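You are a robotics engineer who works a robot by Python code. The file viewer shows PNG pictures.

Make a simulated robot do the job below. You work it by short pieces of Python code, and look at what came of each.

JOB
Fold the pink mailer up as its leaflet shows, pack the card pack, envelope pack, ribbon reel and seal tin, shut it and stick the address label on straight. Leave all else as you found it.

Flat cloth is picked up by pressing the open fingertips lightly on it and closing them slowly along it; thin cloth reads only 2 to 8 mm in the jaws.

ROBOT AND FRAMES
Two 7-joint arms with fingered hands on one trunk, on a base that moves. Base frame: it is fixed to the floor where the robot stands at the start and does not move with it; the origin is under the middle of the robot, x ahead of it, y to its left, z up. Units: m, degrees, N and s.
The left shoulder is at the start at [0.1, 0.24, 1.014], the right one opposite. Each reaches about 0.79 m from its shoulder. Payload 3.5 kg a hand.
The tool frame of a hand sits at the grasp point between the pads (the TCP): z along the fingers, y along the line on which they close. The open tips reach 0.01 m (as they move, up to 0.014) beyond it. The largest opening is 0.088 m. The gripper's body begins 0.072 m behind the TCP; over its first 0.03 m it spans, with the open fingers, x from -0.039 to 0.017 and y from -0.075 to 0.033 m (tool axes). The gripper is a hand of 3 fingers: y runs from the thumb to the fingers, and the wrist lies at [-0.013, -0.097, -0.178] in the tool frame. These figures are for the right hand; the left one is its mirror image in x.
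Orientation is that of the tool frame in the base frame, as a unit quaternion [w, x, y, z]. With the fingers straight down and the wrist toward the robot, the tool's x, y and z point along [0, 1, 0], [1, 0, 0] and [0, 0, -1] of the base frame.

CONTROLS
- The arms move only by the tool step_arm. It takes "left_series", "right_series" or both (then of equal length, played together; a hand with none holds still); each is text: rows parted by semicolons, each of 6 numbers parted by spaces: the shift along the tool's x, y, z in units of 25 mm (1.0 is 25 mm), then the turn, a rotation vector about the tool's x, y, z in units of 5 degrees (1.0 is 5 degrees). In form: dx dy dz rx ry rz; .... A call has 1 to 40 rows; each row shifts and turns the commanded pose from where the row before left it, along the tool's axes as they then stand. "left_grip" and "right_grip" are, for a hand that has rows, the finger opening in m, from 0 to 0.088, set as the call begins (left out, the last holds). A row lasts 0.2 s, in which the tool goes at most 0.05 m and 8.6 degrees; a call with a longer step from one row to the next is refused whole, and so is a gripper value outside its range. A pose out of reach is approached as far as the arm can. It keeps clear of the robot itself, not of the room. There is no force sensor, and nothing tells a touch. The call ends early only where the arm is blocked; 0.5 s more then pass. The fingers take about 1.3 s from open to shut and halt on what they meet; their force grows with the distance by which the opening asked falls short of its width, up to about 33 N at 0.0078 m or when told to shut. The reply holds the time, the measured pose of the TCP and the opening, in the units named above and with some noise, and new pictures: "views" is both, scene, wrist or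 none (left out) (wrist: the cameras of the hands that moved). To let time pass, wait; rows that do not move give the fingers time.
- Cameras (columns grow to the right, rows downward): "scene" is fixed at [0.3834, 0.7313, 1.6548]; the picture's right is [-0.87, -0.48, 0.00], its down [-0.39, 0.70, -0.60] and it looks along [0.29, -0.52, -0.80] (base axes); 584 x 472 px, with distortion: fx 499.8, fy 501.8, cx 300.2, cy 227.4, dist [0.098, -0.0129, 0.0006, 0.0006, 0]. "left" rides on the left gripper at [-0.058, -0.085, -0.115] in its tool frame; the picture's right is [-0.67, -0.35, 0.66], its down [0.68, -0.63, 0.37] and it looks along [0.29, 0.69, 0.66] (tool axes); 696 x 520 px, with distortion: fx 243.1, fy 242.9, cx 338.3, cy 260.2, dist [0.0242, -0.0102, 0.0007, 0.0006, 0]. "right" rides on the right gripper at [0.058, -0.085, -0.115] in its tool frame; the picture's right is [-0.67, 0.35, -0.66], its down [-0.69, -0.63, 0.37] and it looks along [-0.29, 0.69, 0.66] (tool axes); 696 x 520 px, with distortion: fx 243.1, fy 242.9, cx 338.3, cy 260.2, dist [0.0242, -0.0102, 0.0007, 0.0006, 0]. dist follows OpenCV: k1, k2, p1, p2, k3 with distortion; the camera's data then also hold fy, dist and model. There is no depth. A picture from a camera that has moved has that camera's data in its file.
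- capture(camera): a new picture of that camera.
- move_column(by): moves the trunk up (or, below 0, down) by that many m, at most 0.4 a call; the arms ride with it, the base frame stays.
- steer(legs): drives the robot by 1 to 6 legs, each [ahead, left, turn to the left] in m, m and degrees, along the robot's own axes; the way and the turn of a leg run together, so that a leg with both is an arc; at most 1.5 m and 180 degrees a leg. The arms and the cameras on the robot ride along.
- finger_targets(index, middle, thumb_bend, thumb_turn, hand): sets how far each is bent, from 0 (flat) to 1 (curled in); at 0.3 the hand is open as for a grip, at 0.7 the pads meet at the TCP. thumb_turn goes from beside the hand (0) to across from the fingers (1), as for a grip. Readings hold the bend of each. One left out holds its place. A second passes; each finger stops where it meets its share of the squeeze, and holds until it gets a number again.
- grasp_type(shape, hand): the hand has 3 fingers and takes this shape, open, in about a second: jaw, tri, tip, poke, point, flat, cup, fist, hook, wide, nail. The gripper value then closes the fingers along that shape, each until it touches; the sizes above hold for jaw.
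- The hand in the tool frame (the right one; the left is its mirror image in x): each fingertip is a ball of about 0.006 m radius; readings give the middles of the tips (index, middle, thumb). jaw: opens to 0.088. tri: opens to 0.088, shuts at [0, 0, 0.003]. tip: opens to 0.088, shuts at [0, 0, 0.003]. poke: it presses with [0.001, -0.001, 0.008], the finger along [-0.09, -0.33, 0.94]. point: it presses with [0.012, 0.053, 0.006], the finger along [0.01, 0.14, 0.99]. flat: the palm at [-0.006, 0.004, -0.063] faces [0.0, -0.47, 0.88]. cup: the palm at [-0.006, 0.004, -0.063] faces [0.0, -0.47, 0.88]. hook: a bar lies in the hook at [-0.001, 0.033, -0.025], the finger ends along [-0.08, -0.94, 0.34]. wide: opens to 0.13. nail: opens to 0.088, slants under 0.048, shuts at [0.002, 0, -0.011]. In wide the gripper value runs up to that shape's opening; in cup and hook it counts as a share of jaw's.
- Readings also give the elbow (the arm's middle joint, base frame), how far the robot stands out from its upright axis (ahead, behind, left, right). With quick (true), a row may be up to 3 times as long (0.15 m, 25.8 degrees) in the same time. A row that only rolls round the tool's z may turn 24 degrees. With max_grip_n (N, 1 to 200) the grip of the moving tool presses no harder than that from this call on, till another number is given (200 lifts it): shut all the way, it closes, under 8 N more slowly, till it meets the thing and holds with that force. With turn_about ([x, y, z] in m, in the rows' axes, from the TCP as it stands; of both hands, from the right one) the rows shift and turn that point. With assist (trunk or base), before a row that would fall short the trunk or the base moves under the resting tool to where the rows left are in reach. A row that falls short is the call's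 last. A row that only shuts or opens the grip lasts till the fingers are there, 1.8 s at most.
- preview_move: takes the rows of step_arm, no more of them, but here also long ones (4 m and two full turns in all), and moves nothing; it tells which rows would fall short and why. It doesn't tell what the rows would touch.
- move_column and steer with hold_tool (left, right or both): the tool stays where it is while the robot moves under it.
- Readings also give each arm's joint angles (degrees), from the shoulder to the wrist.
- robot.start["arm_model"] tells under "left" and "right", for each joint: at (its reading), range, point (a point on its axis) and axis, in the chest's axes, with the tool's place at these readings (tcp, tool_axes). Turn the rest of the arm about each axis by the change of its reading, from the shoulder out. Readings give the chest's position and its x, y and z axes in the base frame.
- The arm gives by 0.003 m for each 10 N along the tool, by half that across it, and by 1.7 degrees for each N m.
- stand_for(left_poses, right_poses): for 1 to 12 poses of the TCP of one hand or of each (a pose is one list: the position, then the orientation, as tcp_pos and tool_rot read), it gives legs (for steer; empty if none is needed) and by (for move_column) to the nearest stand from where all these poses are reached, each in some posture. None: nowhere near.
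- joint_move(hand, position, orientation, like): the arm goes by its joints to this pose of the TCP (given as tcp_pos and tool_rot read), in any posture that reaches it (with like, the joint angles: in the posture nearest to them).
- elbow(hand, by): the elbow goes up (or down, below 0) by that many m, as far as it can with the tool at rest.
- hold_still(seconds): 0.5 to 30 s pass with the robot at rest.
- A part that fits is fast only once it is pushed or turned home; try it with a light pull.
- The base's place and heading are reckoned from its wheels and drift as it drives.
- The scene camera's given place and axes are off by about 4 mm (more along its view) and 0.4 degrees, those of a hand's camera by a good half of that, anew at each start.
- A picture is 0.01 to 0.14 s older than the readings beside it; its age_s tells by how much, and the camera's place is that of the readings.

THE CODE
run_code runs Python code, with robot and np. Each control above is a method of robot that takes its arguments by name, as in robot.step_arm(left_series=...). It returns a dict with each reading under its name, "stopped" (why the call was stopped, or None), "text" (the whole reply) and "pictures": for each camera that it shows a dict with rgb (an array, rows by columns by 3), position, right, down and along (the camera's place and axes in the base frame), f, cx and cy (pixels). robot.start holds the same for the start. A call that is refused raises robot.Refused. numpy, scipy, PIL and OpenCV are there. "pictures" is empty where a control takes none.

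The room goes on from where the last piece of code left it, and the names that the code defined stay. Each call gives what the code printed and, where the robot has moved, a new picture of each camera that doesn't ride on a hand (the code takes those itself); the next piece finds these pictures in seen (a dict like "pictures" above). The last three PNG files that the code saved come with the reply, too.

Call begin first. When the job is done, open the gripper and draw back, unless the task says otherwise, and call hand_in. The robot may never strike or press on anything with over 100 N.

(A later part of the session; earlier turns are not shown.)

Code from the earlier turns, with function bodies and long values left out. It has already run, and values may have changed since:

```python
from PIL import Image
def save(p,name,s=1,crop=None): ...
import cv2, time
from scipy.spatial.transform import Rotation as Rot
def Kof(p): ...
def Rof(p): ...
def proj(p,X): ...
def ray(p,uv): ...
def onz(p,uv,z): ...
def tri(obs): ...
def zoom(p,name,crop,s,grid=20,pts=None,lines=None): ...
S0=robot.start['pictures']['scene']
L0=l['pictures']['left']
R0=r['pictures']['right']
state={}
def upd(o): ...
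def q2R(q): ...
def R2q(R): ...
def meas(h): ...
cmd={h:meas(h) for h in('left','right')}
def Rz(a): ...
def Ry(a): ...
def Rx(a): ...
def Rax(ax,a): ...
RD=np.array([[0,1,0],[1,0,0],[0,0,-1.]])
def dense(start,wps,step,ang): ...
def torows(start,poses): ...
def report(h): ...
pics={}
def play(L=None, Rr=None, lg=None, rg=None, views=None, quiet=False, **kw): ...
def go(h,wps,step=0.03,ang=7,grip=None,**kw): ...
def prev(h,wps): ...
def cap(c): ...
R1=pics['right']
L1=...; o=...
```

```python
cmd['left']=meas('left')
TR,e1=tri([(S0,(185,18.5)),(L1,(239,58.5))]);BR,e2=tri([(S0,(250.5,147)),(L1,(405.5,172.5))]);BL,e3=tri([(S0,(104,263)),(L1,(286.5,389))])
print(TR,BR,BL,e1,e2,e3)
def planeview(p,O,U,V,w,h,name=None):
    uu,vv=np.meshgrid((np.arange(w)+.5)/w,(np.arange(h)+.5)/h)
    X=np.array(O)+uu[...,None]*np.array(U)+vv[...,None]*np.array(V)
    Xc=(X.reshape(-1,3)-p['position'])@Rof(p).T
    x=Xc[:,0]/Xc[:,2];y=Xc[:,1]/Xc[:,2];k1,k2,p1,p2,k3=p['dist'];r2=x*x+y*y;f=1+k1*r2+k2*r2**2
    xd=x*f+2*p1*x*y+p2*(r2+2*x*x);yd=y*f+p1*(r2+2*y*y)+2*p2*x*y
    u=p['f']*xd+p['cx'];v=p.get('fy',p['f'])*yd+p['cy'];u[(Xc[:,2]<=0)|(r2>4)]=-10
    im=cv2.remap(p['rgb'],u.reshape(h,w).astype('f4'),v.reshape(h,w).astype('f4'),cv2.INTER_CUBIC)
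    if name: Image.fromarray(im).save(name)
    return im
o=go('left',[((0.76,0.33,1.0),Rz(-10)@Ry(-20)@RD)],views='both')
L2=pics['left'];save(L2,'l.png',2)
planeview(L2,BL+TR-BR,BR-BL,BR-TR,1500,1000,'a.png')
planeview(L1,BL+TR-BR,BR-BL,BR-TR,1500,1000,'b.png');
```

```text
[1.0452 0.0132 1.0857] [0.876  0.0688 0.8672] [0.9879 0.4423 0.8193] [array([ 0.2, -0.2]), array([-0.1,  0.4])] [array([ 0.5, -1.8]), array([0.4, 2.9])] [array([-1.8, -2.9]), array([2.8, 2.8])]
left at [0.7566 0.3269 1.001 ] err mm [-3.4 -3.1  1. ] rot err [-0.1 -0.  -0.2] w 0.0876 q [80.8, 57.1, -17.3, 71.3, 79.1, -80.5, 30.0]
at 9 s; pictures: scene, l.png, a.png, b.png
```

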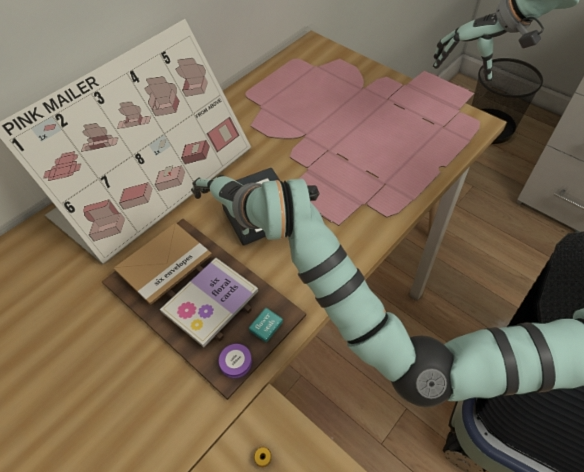

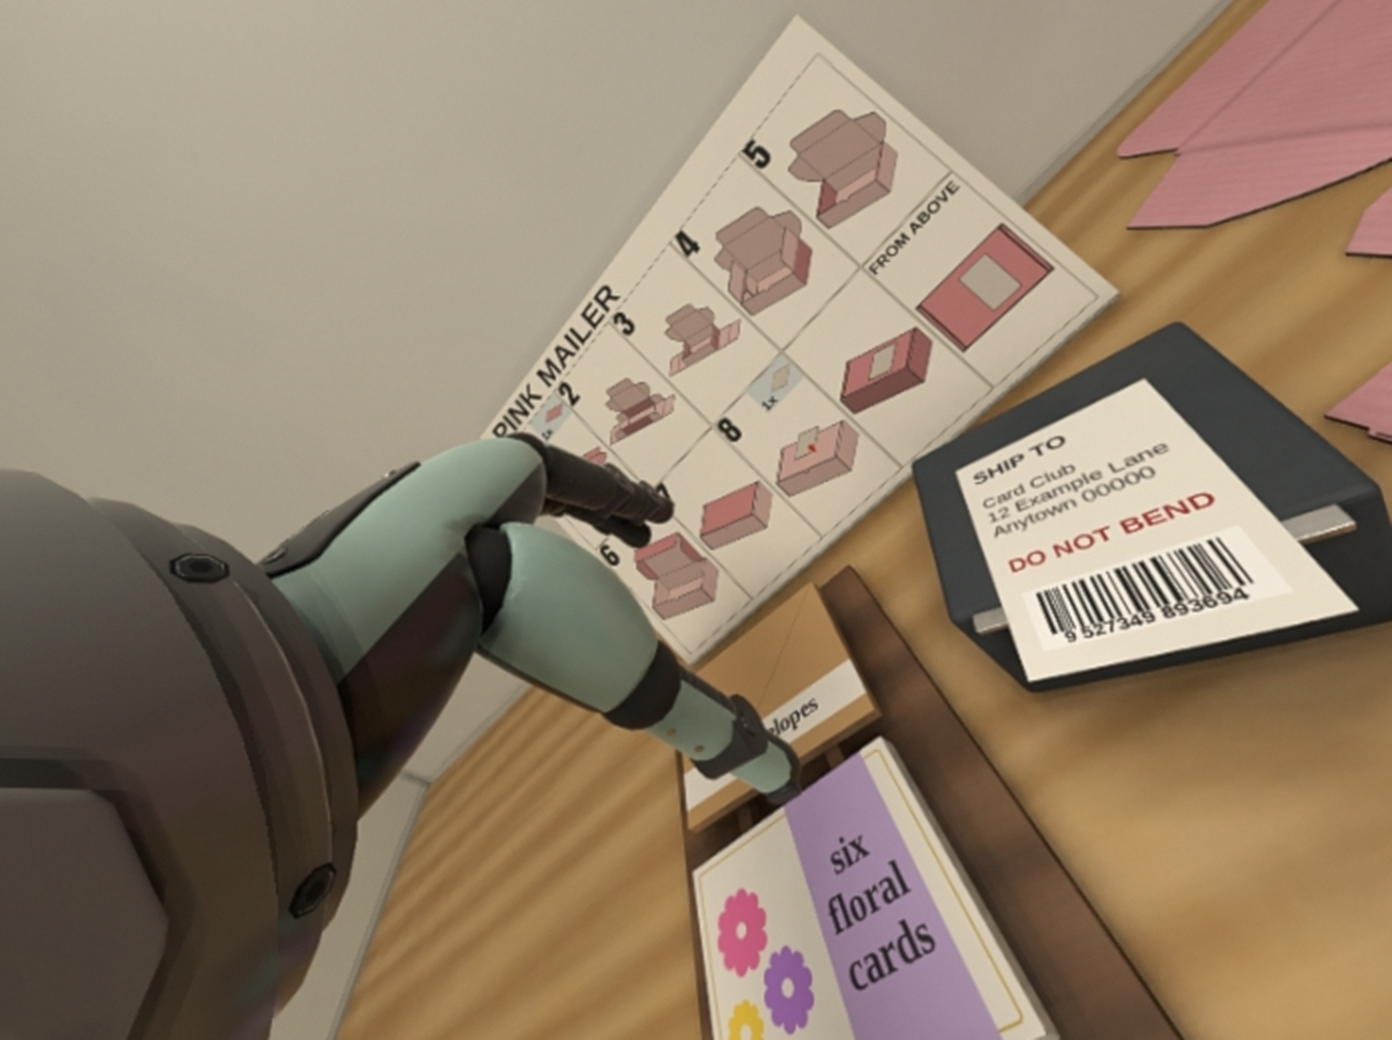

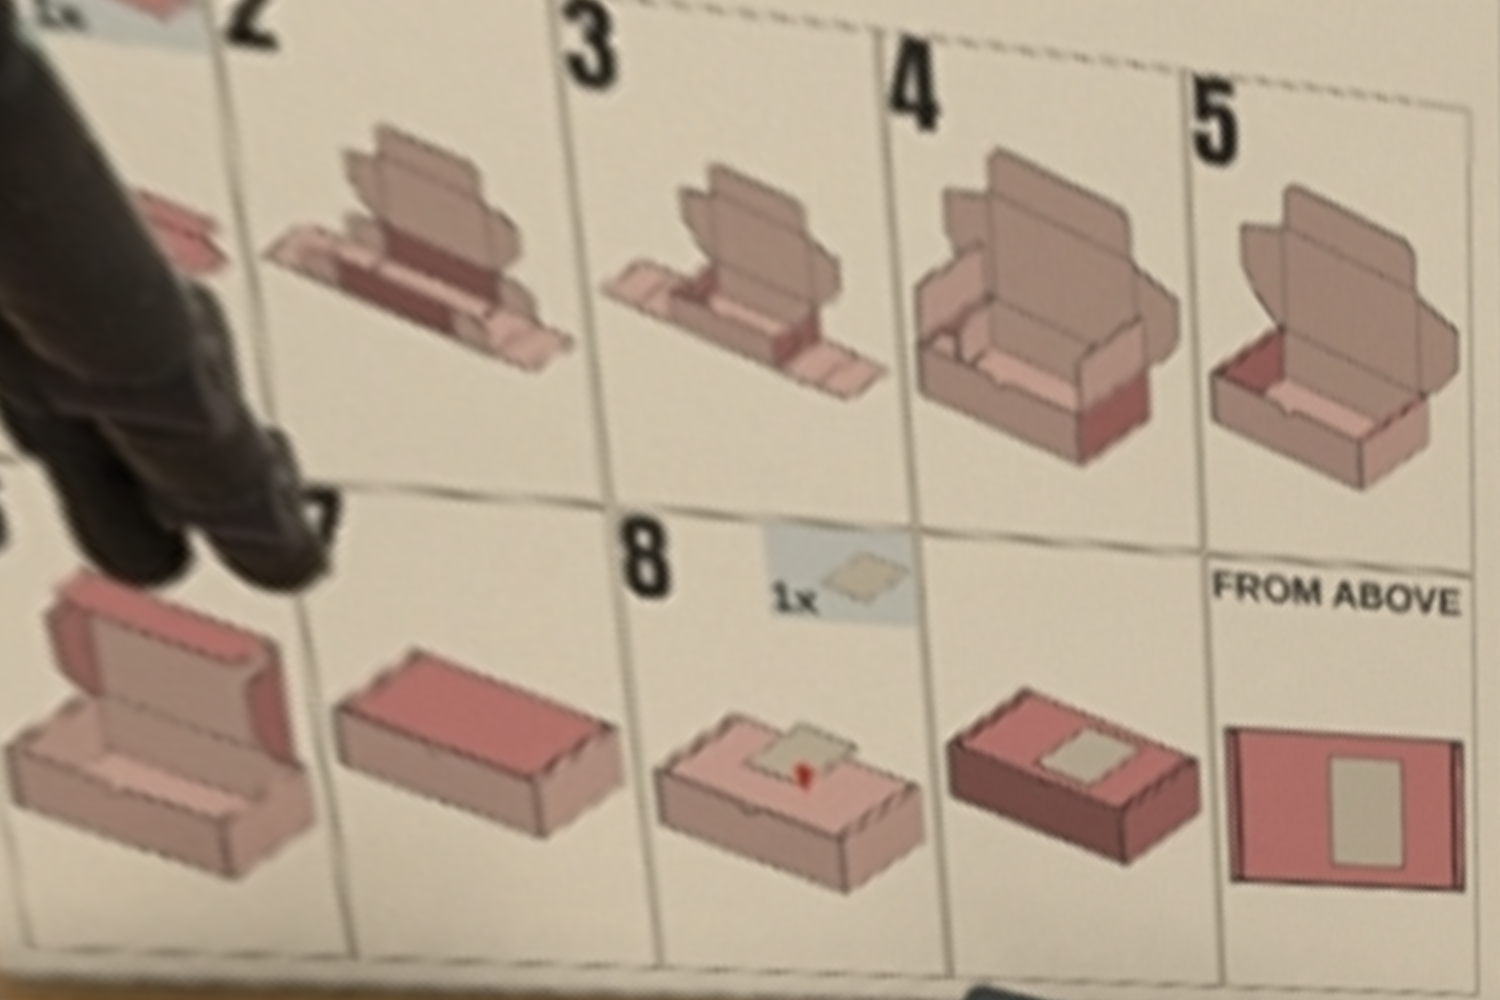

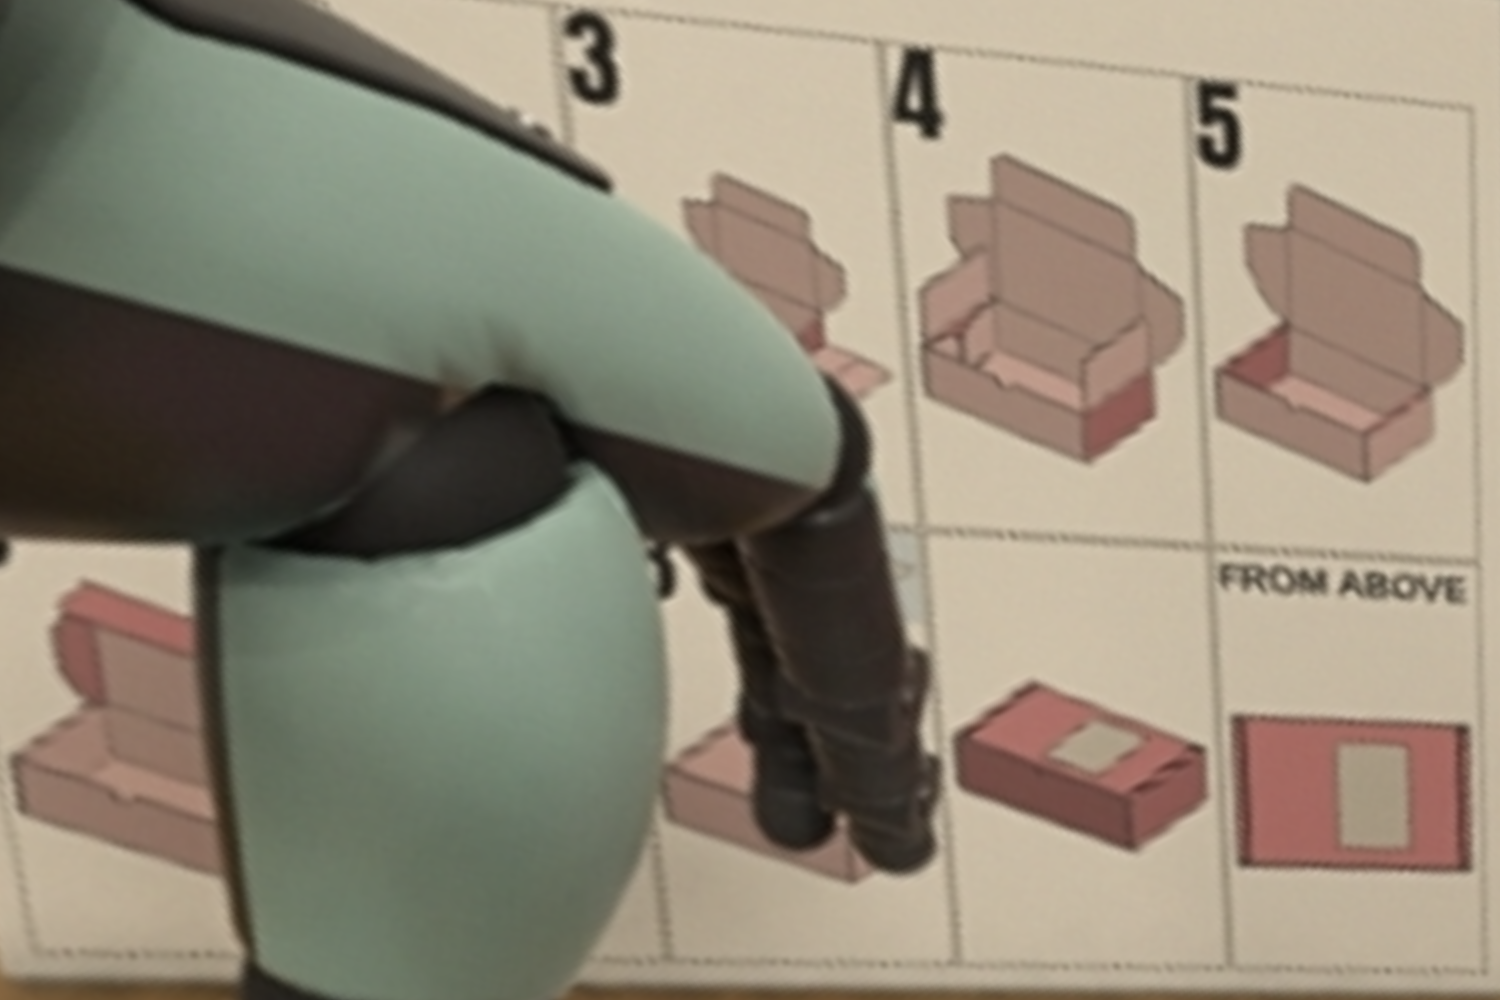

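```python
o=go('left',[((0.56,0.22,1.05),Rz(-45)@RD)],views='both')
L3=pics['left'];save(L3,'l.png',2)
print('leg foot',onz(S0,(417,297),0),onz(R0,(209,401),0),onz(L0,(470,372),0))
for z in(0.1,0.2,0.3): print(z,onz(S0,[(449,447),(470,380),(490,340)],z),onz(R0,[(122,470),(40,417),(100,515)],z))
print('basket',onz(S0,(497,128),0),'cabinet',onz(S0,(517,197),0))
print(o['text'])
```

```text
left at [0.5556 0.2163 1.0489] err mm [-4.4 -3.7 -1.1] rot err [ 0.  -0.1 -0.1] w 0.0876 q [88.4, 70.8, -24.5, 99.6, 131.2, -111.8, 42.5]
leg foot [[ 0.4472 -0.2812  0.    ]] [[ 0.4648 -0.285   0.    ]] [[0.5515 0.5416 0.    ]]
0.1 [[ 0.1938  0.1922  0.1   ]
 [ 0.1982 -0.0259  0.1   ]
 [ 0.1814 -0.1869  0.1   ]] [[ 0.2155 -0.1645  0.1   ]
 [ 0.2342  0.0903  0.1   ]
 [ 0.1257 -0.1914  0.1   ]]
0.2 [[ 0.206   0.2268  0.2   ]
 [ 0.2101  0.0228  0.2   ]
 [ 0.1944 -0.1278  0.2   ]] [[ 0.2252 -0.1463  0.2   ]
 [ 0.2421  0.085   0.2   ]
 [ 0.1436 -0.1707  0.2   ]]
0.3 [[ 0.2182  0.2615  0.3   ]
 [ 0.222   0.0715  0.3   ]
 [ 0.2074 -0.0688  0.3   ]] [[ 0.2348 -0.1281  0.3   ]
 [ 0.25    0.0796  0.3   ]
 [ 0.1616 -0.1501  0.3   ]]
basket [[ 0.4501 -1.3205  0.    ]] cabinet [[ 0.2553 -0.9399  0.    ]]
clock: 10.5
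left_tcp_pos: [0.5556, 0.2163, 1.0489]
left_tool_rot: [0.0, 0.924, 0.382, 0.001]
left_width: 0.0876
left_shape: jaw
left_bend: [0.3, 0.3, 0.3, 0.97]
left_fingertips: [[-0.0057, 0.0494, 0.0022], [0.0092, 0.0497, 0.0027], [0.0, -0.0505, 0.0013]]
left_joint angles: [88.4, 70.8, -24.5, 99.6, 131.2, -111.8, 42.5]
left_elbow: [0.3318, 0.4515, 1.0467]
right_tcp_pos: [0.5183, -0.1539, 1.0497]
right_tool_rot: [0.0, 0.707, 0.707, -0.001]
right_width: 0.0876
right_shape: jaw
right_bend: [0.3, 0.3, 0.3, 0.97]
right_fingertips: [[0.0046, 0.049, 0.0017], [-0.0097, 0.0496, 0.0031], [-0.0001, -0.05, 0.0011]]
right_joint angles: [133.0, 76.2, -78.5, 116.7, -122.7, 102.5, -141.0]
right_elbow: [0.3078, -0.4241, 1.1789]
left joints allow a turn about the tool's z of: [40.0, -130.0]
trunk travel left (down, up): [-0.11, 0.344]
robot x, y, heading: [0.0003, 0.0031, 0.1]
stands out: [0.611, 0.24, 0.53, 0.49]
chest position: [0.0678, -0.0008, 1.0198]
chest axes: [[0.9499, 0.0, -0.3126], [0.0, 1.0, 0.0], [0.3126, 0.0, 0.9499]]
at 11 s; pictures: scene, l.png
```

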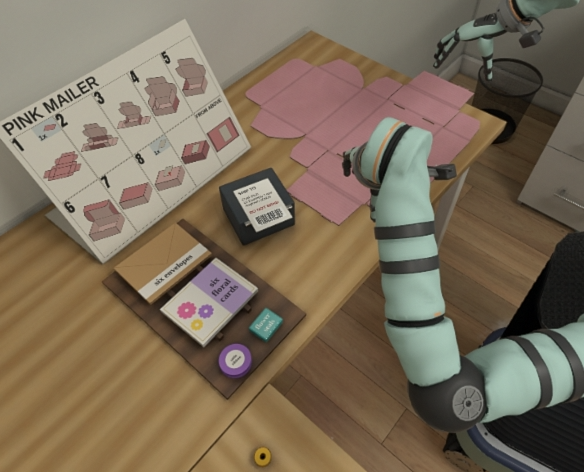

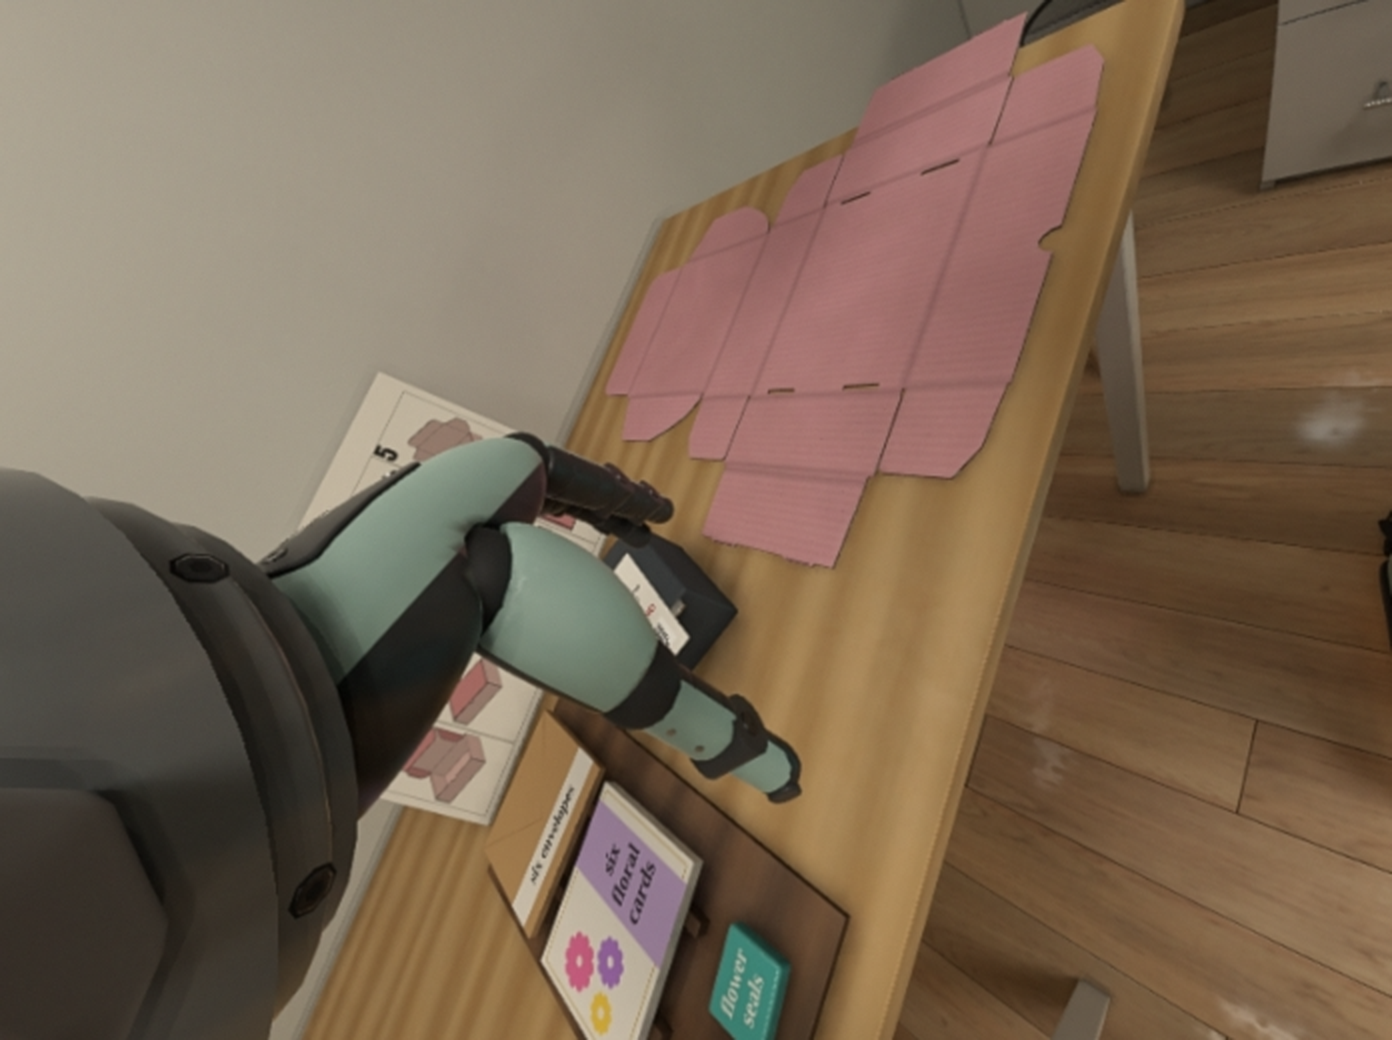

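```python
o=upd(robot.steer(legs=[[0.035,-0.10,0],[0,0,-11.6]]))
print(o['text'])
for h in cmd: cmd[h]=meas(h)
S1=o['pictures']['scene']; print({k:v for k,v in S1.items() if k!='rgb'})
L4=cap('left');R4=cap('right');save(L4,'l.png',2);save(R4,'r.png',2)
```

```text
clock: 13.0
left_tcp_pos: [0.6225, 0.0027, 1.0484]
left_tool_rot: [0.001, 0.959, 0.284, 0.001]
left_width: 0.0876
left_shape: jaw
left_bend: [0.3, 0.3, 0.3, 0.97]
left_fingertips: [[-0.0057, 0.0494, 0.0022], [0.0092, 0.0497, 0.0027], [0.0, -0.0505, 0.0013]]
left_joint angles: [88.4, 70.8, -24.5, 99.6, 131.4, -111.8, 42.5]
left_elbow: [0.4527, 0.2799, 1.0494]
right_tcp_pos: [0.5114, -0.3538, 1.0495]
right_tool_rot: [0.0, 0.776, 0.631, -0.001]
right_width: 0.0876
right_shape: jaw
right_bend: [0.3, 0.3, 0.3, 0.97]
right_fingertips: [[0.0046, 0.049, 0.0017], [-0.0097, 0.0496, 0.0031], [-0.0001, -0.05, 0.0011]]
right_joint angles: [133.0, 76.2, -78.4, 116.7, -122.7, 102.6, -141.0]
right_elbow: [0.2466, -0.5758, 1.1811]
trunk travel left (down, up): [-0.109, 0.346]
robot x, y, heading: [0.0358, -0.0971, -11.8]
stands out: [0.611, 0.263, 0.531, 0.489]
chest position: [0.1027, -0.1103, 1.0194]
chest axes: [[0.9298, -0.1944, -0.3127], [0.2045, 0.9789, -0.0004], [0.3062, -0.0635, 0.9499]]
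{'position': array([0.3834, 0.7313, 1.6548]), 'right': array([-0.8748, -0.4844,  0.    ]), 'down': array([-0.3878,  0.7003, -0.5993]), 'along': array([ 0.2903, -0.5243, -0.8005]), 'f': 499.8, 'cx': 300.2, 'cy': 227.4, 'fy': 501.8, 'dist': array([ 0.098 , -0.0129,  0.0006,  0.0006,  0.    ]), 'model': 'radial', 'age_s': 0.119}
at 13 s; pictures: scene, l.png, r.png
```

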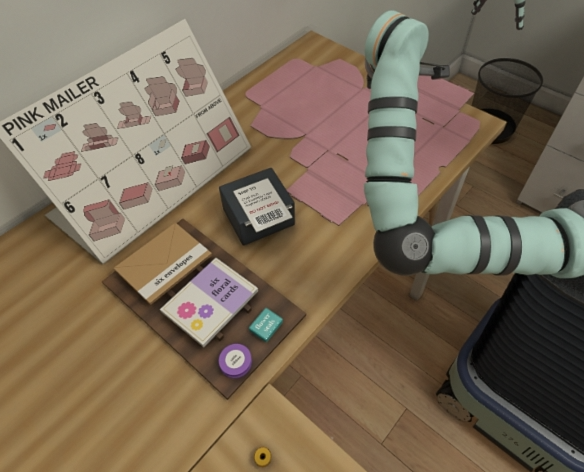

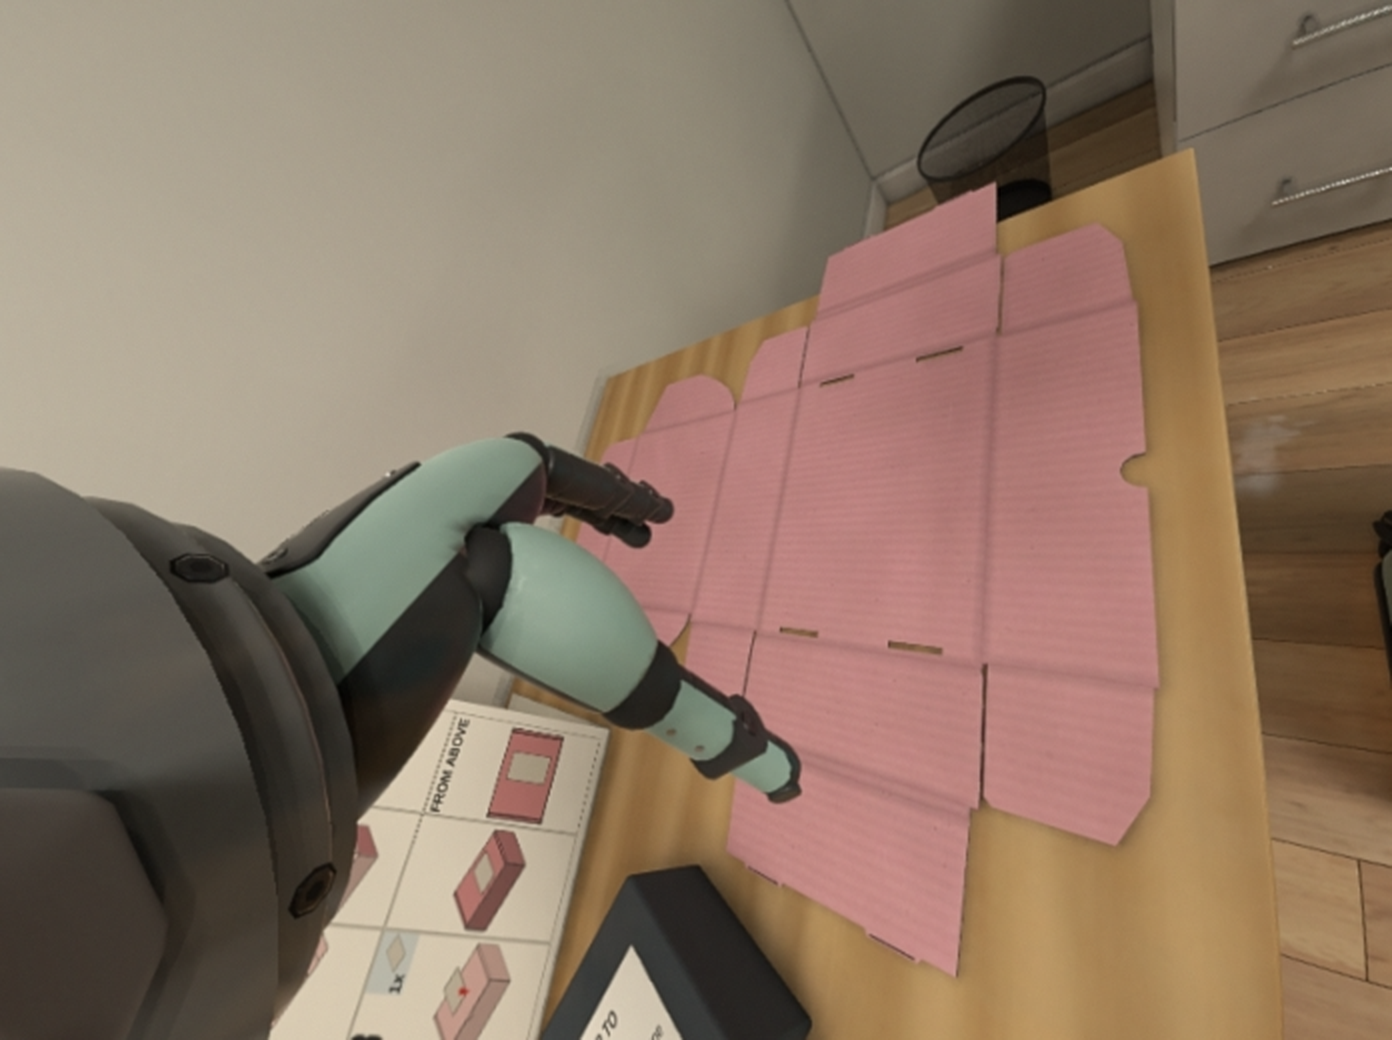

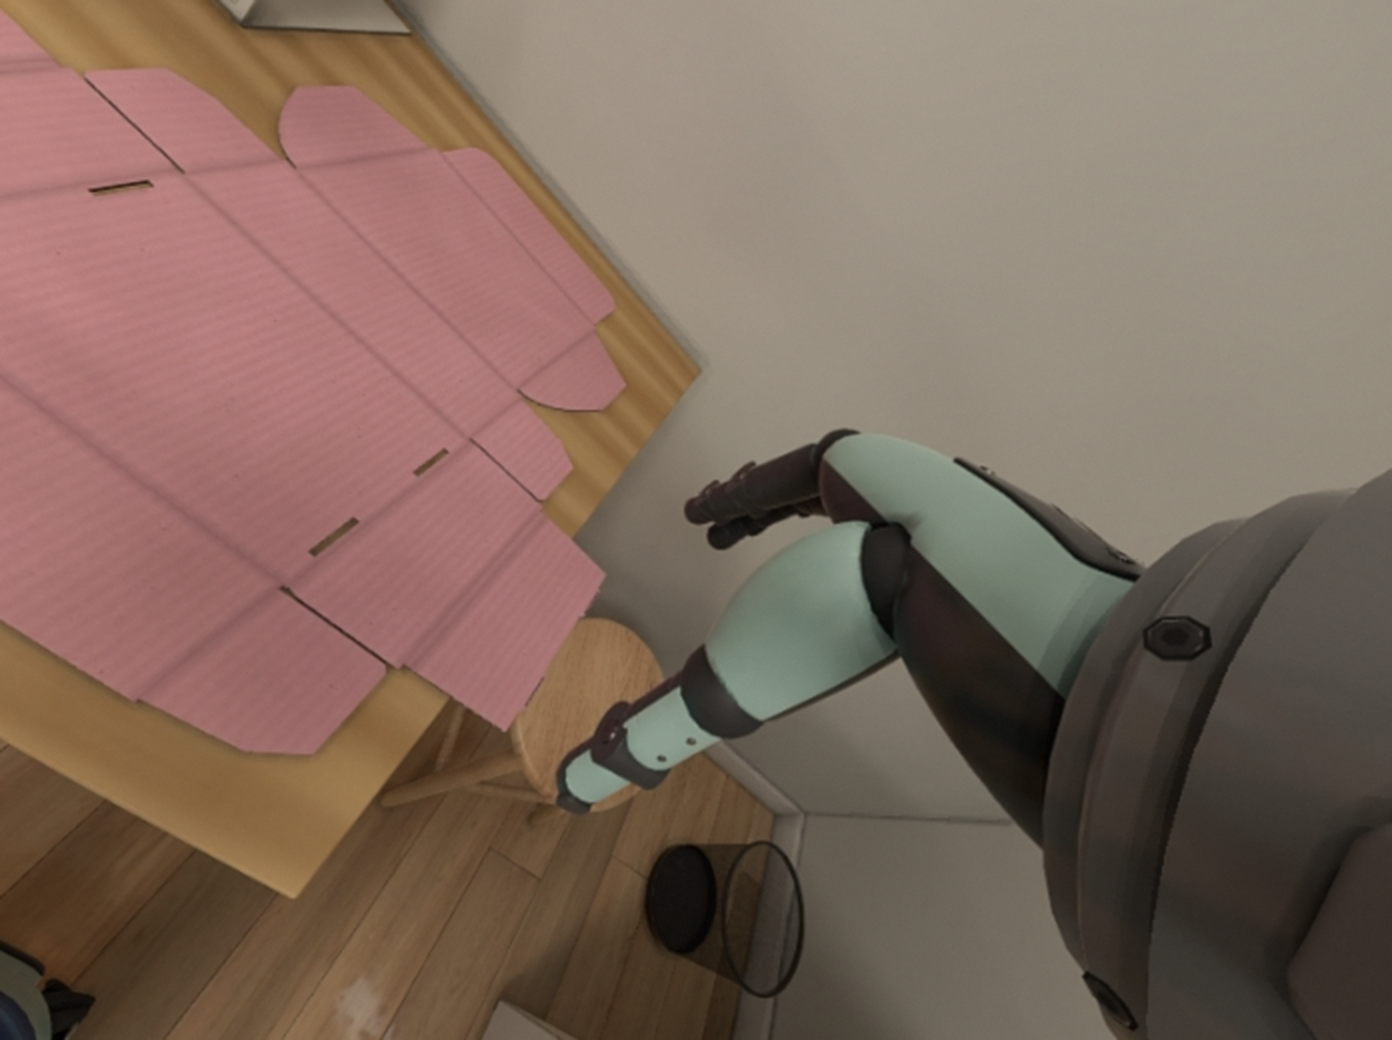

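```python
TH=-11.6; RT=Rz(TH); OT=np.array([0.4055,-0.3378,0.82])
def W(p): return OT+np.array(p,float)@RT.T
def Tt(p): return (np.array(p,float)-OT)@RT
def G(h,wps,**kw): return go(h,[(W(p),RT@R) for p,R in wps],**kw)
def tp(h): p,R=meas(h); return Tt(p),RT.T@R
print(tp('left')[0],tp('right')[0])
V={'L4':L4,'R4':R4}
G('left',[((0.10,0.46,0.16),Rz(-70)@RD)]);V['L5']=cap('left')
G('left',[((0.22,0.36,0.12),Rz(-60)@Ry(10)@RD)]);V['L6']=cap('left')
G('left',[((0.10,0.36,0.10),Rz(-20)@RD)]);V['L7']=cap('left')
G('left',[((0.10,0.50,0.22),Rz(-20)@RD)])
G('right',[((0.10,0.0,0.16),Rz(70)@RD)]);V['R5']=cap('right')
G('right',[((0.22,0.08,0.12),Rz(60)@Ry(10)@RD)]);V['R6']=cap('right')
G('right',[((0.10,0.10,0.10),Rz(20)@RD)]);V['R7']=cap('right')
def mosaic(ps,name,cols=2,s=1):
    ims=[p['rgb'] if isinstance(p,dict) else p for p in ps]
    h=max(i.shape[0] for i in ims);w=max(i.shape[1] for i in ims);rows=(len(ims)+cols-1)//cols
    M=np.zeros((rows*h,cols*w,3),'u1')
    for k,i in enumerate(ims): M[k//cols*h:k//cols*h+i.shape[0],k%cols*w:k%cols*w+i.shape[1]]=i
    im=Image.fromarray(M)
    if s!=1: im=im.resize((int(im.width*s),int(im.height*s)),Image.LANCZOS)
    im.save(name)
mosaic([V[k] for k in('L5','R5','L6','R6','L7','R7')],'m.png')
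```

```text
[0.1441 0.3772 0.2284] [0.107  0.0056 0.2295]
left at [0.5957 0.0935 0.9764] err mm [-0.3  0.8 -3.6] rot err [-0.4 -0.1  0.1] w 0.0876 q [60.6, 76.7, -5.4, 100.4, 147.6, -114.3, 8.4]
left at [ 0.6938 -0.0294  0.9397] err mm [ 0.4 -0.  -0.3] rot err [-0.1  0.4 -0.2] w 0.0876 q [86.8, 52.6, -30.0, 77.7, 124.0, -117.9, 19.3]
left at [ 0.5762 -0.0047  0.9196] err mm [ 0.4  0.6 -0.4] rot err [-0.2 -0.1 -0.1] w 0.0876 q [70.0, 75.4, -27.1, 128.4, 103.7, -100.9, 77.0]
left at [0.6035 0.1297 1.0399] err mm [-0.5 -2.2 -0.1] rot err [-0.3  0.1  0.3] w 0.0876 q [62.2, 95.3, -8.4, 108.9, 129.0, -100.3, 49.1]
right at [ 0.5063 -0.3535  1.0141] err mm [ 2.8  4.4 34.1] rot err [ -0.2   0.1 -32.8] w 0.0876 q [134.5, 84.7, -92.9, 117.8, -94.6, 66.8, -172.2]
right at [ 0.5208 -0.3584  1.0106] err mm [-116.3  -54.7   70.6] rot err [  5.3  -7.5 -24.3] w 0.0876 q [145.9, 81.6, -108.7, 114.5, -88.7, 60.0, -172.1]
right at [ 0.4394 -0.2696  0.9825] err mm [-84.2  -9.6  62.5] rot err [  5.3  -7.8 -24.2] w 0.0876 q [153.7, 67.8, -103.4, 142.6, -126.4, 86.2, -90.0]
at 25 s; pictures: scene, m.png
```

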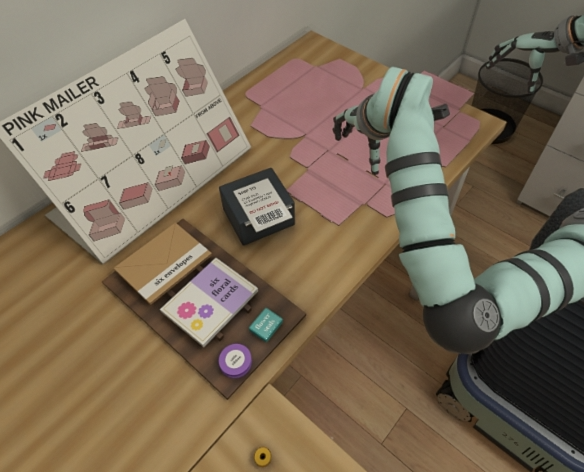

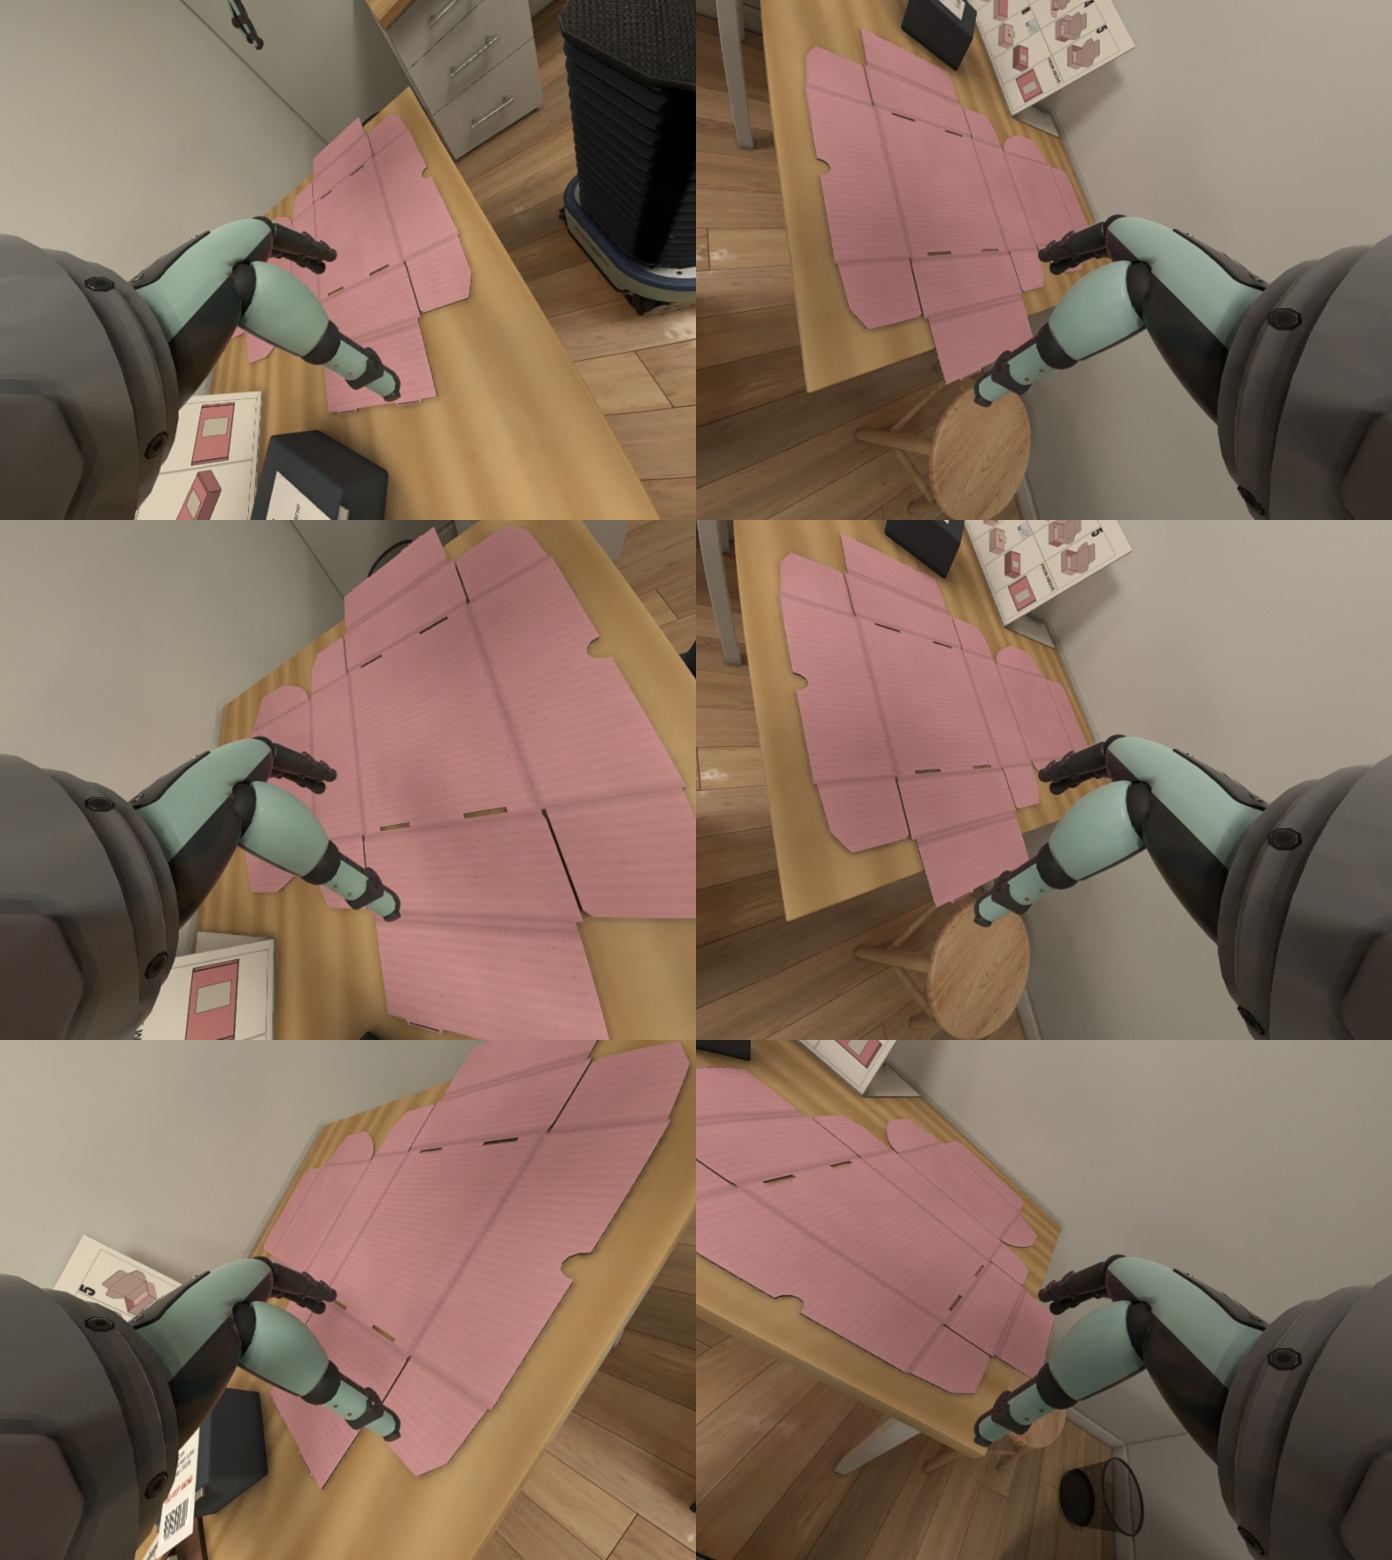

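```python
class Short(Exception): pass
lasto=None
def play(L=None,Rr=None,lg=None,rg=None,views=None,quiet=False,**kw):
    global lasto
    n=max(len(L or []),len(Rr or []))
    if L: L=L+[L[-1]]*(n-len(L))
    if Rr: Rr=Rr+[Rr[-1]]*(n-len(Rr))
    for i in range(0,n,40):
        a=dict(kw)
        if L:
            a['left_series']=torows(cmd['left'],L[i:i+40])
            if lg is not None and i==0:a['left_grip']=lg
        if Rr:
            a['right_series']=torows(cmd['right'],Rr[i:i+40])
            if rg is not None and i==0:a['right_grip']=rg
        if views and i+40>=n:a['views']=views
        o=lasto=upd(robot.step_arm(**a)); pics.update(o['pictures'])
        if L: cmd['left']=L[i:i+40][-1]
        if Rr: cmd['right']=Rr[i:i+40][-1]
        bad=[ln for ln in o['text'].split('\n') if 'out of reach' in ln or 'stopped' in ln or 'short' in ln]
        if o['stopped'] or bad:
            print('!!',o['stopped'],bad)
            for h,s in(('left',L),('right',Rr)):
                if s: report(h); cmd[h]=meas(h)
            raise Short(str(bad))
    if not quiet:
        if L: report('left')
        if Rr: report('right')
    return o
def report(h):
    p,R=meas(h);pc,Rc=cmd[h]
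    print(h,'T',Tt(p),'err mm',np.round((p-pc)@RT*1000,1),'rot err',np.round(np.degrees(Rot.from_matrix(R@Rc.T).as_rotvec())@RT,1),'w',state[h+'_width'],'q',np.round(state[h+'_joint angles']).astype(int))
cmd['right']=meas('right')
AM=robot.start['arm_model']
def chest(): return np.array(state['chest position']),np.array(state['chest axes']).T
def rodr(a,t):
    K=np.array([[0,-a[2],a[1]],[a[2],0,-a[0]],[-a[1],a[0],0]]); return np.eye(3)+np.sin(t)*K+(1-np.cos(t))*K@K
_AM={h:dict(at=np.array(m['at']),P=np.array(m['point']),A=np.array(m['axis'])/np.linalg.norm(m['axis'],axis=1)[:,None],tcp=np.array(m['tcp']),T=Rot.from_matrix(np.array(m['tool_axes']).T).as_matrix(),rng=np.array(m['range'])) for h,m in AM.items()}
def fk(h,q,ch=None,full=False):
    m=_AM[h];cp,cR=ch or chest();R=cR.copy();t=cp.copy();Ps=[];As=[]
    for i in range(7):
        Ps.append(R@m['P'][i]+t);As.append(R@m['A'][i])
        Ri=rodr(m['A'][i],np.radians(q[i]-m['at'][i])); t=R@(m['P'][i]-Ri@m['P'][i])+t; R=R@Ri
    p=R@m['tcp']+t;Rt=R@m['T']
    return (p,Rt,np.array(Ps),np.array(As)) if full else (p,Rt)
for h in('left','right'):
    p,R,Ps,As=fk(h,state[h+'_joint angles'],full=True);print(h,p-meas(h)[0],np.degrees(Rot.from_matrix(R@meas(h)[1].T).as_rotvec()),Ps[3],state[h+'_elbow'])
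    print((Ps-p)@R)
def ik(h,p,R,q0,ch=None,it=60,mid=0.0):
    q=np.array(q0,float);rng=_AM[h]['rng'];ch=ch or chest()
    for k in range(it):
        pp,RR,Ps,As=fk(h,q,ch,True)
        e=np.r_[p-pp,0.3*Rot.from_matrix(R@RR.T).as_rotvec()]
        if np.linalg.norm(e)<2e-4 and (mid==0 or k>it//2): break
        J=np.r_[np.cross(As,pp-Ps).T,0.3*As.T]
        Jp=J.T@np.linalg.inv(J@J.T+1e-4*np.eye(6)); dq=Jp@e
        if mid and k<=it//2:
            x=(q-rng.mean(1))/(np.diff(rng)[:,0]/2); dq+=(np.eye(7)-Jp@J)@(-mid*x**5)
        dq*=min(1,0.3/np.abs(dq).max())
        q=np.clip(q+np.degrees(dq),rng[:,0]+2,rng[:,1]-2)
    return q,np.linalg.norm(e)
def allik(h,pT,RTool,n=40,seed=0,show=True):
    rs=np.random.RandomState(seed);rng=_AM[h]['rng'];out=[]
    for i in range(n):
        q,e=ik(h,W(pT),RT@RTool,rs.uniform(rng[:,0],rng[:,1])*0.7,mid=0.2)
        if e<1e-3 and not any(np.abs(q-o).max()<25 for o in out): out.append(q)
    if show:
        for q in out: print(np.round(q).astype(int),'elbow',np.round(Tt(fk(h,q,full=True)[2][3]),2),'margin',int(np.min(np.r_[q-rng[:,0],rng[:,1]-q])))
    return out
print('L');allik('left',(0.1,0.32,0.1),RD);print('R');allik('right',(0.1,0.0,0.1),RD);
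```

```text
left [-0.0035 -0.0008  0.0048] [ 0.1753 -0.3324 -0.1073] [0.3506 0.3679 1.0743] [0.3514, 0.3668, 1.0749]
[[-0.29   -0.3284  0.0275]
 [-0.2228 -0.3311  0.0232]
 [-0.1337 -0.3401  0.0111]
 [ 0.0744 -0.3372 -0.0328]
 [ 0.0731 -0.2568 -0.0852]
 [ 0.0127 -0.0969 -0.1778]
 [ 0.0127 -0.0638 -0.1339]]
right [-0.0037 -0.0018  0.0023] [ 0.1245 -0.1551 -0.1236] [ 0.2403 -0.527   1.2466] [0.2408, -0.5244, 1.2464]
[[-0.1019 -0.313  -0.0811]
 [-0.1532 -0.2854 -0.115 ]
 [-0.1953 -0.2289 -0.1716]
 [-0.2701 -0.0804 -0.3043]
 [-0.1806 -0.0692 -0.2717]
 [-0.0126 -0.0968 -0.1779]
 [-0.0126 -0.0638 -0.1339]]
L
[  92   71  -54  129  101 -110  114] elbow [-0.07  0.61  0.24] margin 14
[-32 145  60 121  97 -66 102] elbow [-0.14  0.56  0.38] margin 2
[ 134   76 -105  130 -130   78 -114] elbow [-0.1   0.59  0.36] margin 14
[ 101   75  -66  130 -144  101 -131] elbow [-0.08  0.61  0.27] margin 14
R
[  92   71  -54  129  101 -110  113] elbow [-0.07 -0.29  0.23] margin 14
[-32 145  60 121  97 -66 102] elbow [-0.14 -0.24  0.38] margin 2
[ 134   76 -105  130 -130   77 -114] elbow [-0.1  -0.27  0.36] margin 14
[ 101   75  -66  129 -144  101 -131] elbow [-0.08 -0.29  0.27] margin 14
[  72   53  -27  128  111 -144  122] elbow [-0.05 -0.25  0.13] margin 15
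at 25 s; pictures: none, as the robot has not moved
```

```python
def JM(h,pT,R,like):
    p=W(pT);Rw=RT@R
    o=upd(robot.joint_move(hand=h,position=[float(x) for x in p],orientation=[float(x) for x in R2q(Rw)],like=[float(x) for x in like]))
    cmd[h]=(p,Rw);report(h)
    if o['stopped']: print(o['text']); cmd[h]=meas(h); raise Short(o['stopped'])
    return o
G('right',[((0.08,-0.12,0.24),RD)])
o=JM('right',(0.10,-0.16,0.24),Rz(20)@RD,[62,95,-8,109,129,-100,49])
print(o['text'])
```

```text
right T [ 0.0805 -0.1211  0.2405] err mm [ 0.5 -1.1  0.5] rot err [ 0.2  0.3 -0.3] w 0.0876 q [ 151  100 -102  121 -112   92 -156]
right T [ 0.0999 -0.1603  0.2408] err mm [-0.1 -0.3  0.8] rot err [-0.2 -0.   0.1] w 0.0879 q [  75   94  -18  108  131 -104   52]
clock: 32.8
left_tcp_pos: [0.6027, 0.1293, 1.0392]
left_tool_rot: [0.001, 0.872, 0.49, -0.001]
left_width: 0.0876
left_shape: jaw
left_bend: [0.3, 0.3, 0.3, 0.97]
left_fingertips: [[-0.0057, 0.0494, 0.0022], [0.0092, 0.0497, 0.0027], [0.0, -0.0505, 0.0013]]
left_joint angles: [61.9, 95.2, -8.5, 109.0, 128.6, -100.0, 49.1]
left_elbow: [0.3493, 0.3693, 1.0772]
right_tcp_pos: [0.4711, -0.5149, 1.0608]
right_tool_rot: [0.001, 0.653, 0.758, -0.001]
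right_width: 0.0879
right_shape: jaw
right_bend: [0.3, 0.3, 0.3, 0.97]
right_fingertips: [[0.0046, 0.049, 0.0017], [-0.0097, 0.0496, 0.0031], [-0.0001, -0.05, 0.0011]]
right_joint angles: [75.0, 93.8, -18.1, 107.9, 130.8, -103.8, 52.4]
right_elbow: [0.154, -0.6441, 1.087]
trunk travel left (down, up): [-0.114, 0.341]
robot x, y, heading: [0.0359, -0.0971, -11.8]
stands out: [0.577, 0.263, 0.585, 0.579]
chest position: [0.0984, -0.109, 1.0264]
chest axes: [[0.9331, -0.1949, -0.3022], [0.2044, 0.9789, -0.0001], [0.2959, -0.0617, 0.9532]]
at 33 s; pictures: scene
```

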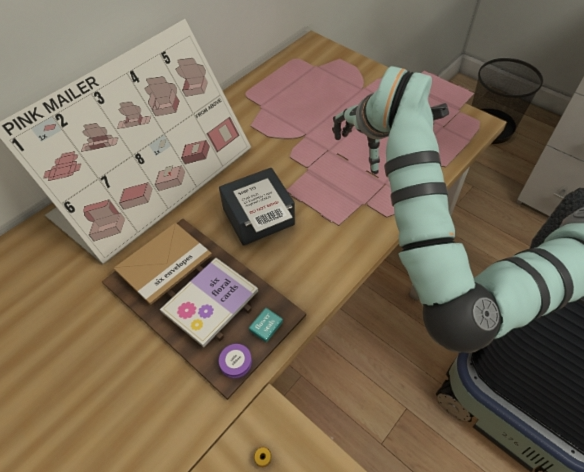

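```python
G('right',[((0.10,-0.03,0.14),Rz(70)@RD)]);V['R8']=cap('right')
G('right',[((0.22,0.08,0.12),Rz(60)@Ry(10)@RD)]);V['R9']=cap('right')
G('right',[((0.03,0.06,0.06),Rz(30)@Ry(-30)@RD)]);V['R10']=cap('right')
save(V['R10'],'r.png',2)
mosaic([V[k] for k in('R8','R9')],'m.png')
```

```text
right T [ 0.0968 -0.0314  0.139 ] err mm [-3.2 -1.4 -1. ] rot err [0.1 0.1 0. ] w 0.0879 q [  71   69  -20  110  135 -103   18]
right T [0.2221 0.0798 0.1194] err mm [ 2.1 -0.2 -0.6] rot err [-0.   0.2  0.1] w 0.0879 q [  95   41  -41   75  117 -109   25]
!! None ['right hand out of reach, approached as far as the arm can: row 7 (row 7: joint 4 at its end (1 is at the shoulder); short by 0.012 m and 3.0 degrees)']
right T [0.0616 0.0642 0.0703] err mm [31.6  4.2 10.3] rot err [-5.2  5.3  5.2] w 0.0879 q [ 50  51 -21 144  67 -94  66]
Traceback (most recent call last):
  File "code14", line 4, in <module>
    G('right',[((0.03,0.06,0.06),Rz(30)@Ry(-30)@RD)]);V['R10']=cap('right')
    ~^^^^^^^^^^^^^^^^^^^^^^^^^^^^^^^^^^^^^^^^^^^^^^^^
  File "code11", line 5, in G
    def G(h,wps,**kw): return go(h,[(W(p),RT@R) for p,R in wps],**kw)
                              ~~^^^^^^^^^^^^^^^^^^^^^^^^^^^^^^^^^^^^^
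  File "code5", line 54, in go
    return play(L=P,lg=grip,**kw) if h=='left' else play(Rr=P,rg=grip,**kw)
                                                    ~~~~^^^^^^^^^^^^^^^^^^^
  File "code12", line 26, in play
    raise Short(str(bad))
Short: ['right hand out of reach, approached as far as the arm can: row 7 (row 7: joint 4 at its end (1 is at the shoulder); short by 0.012 m and 3.0 degrees)']
at 39 s; pictures: scene
```

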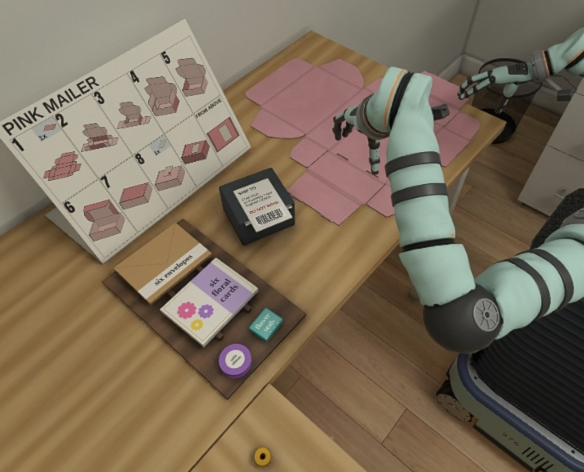

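```python
V['R10']=cap('right');save(V['R10'],'r.png',2)
def ortho(p,u0=-0.02,u1=0.60,v0=-0.08,v1=0.56,z=0.0,res=0.001):
    # image: up = +u, left = +v
    w=int(round((v1-v0)/res));h=int(round((u1-u0)/res))
    return planeview(p,W((u1,v1,z)),W((0,v0,0))-W((0,v1,0)),W((u0,0,0))-W((u1,0,0)),w,h)
mosaic([ortho(V[k]) for k in('L4','L6','L7','R4','R8','R9')],'m.png',3,0.8)
```

```text
at 39 s; pictures: r.png, m.png
```

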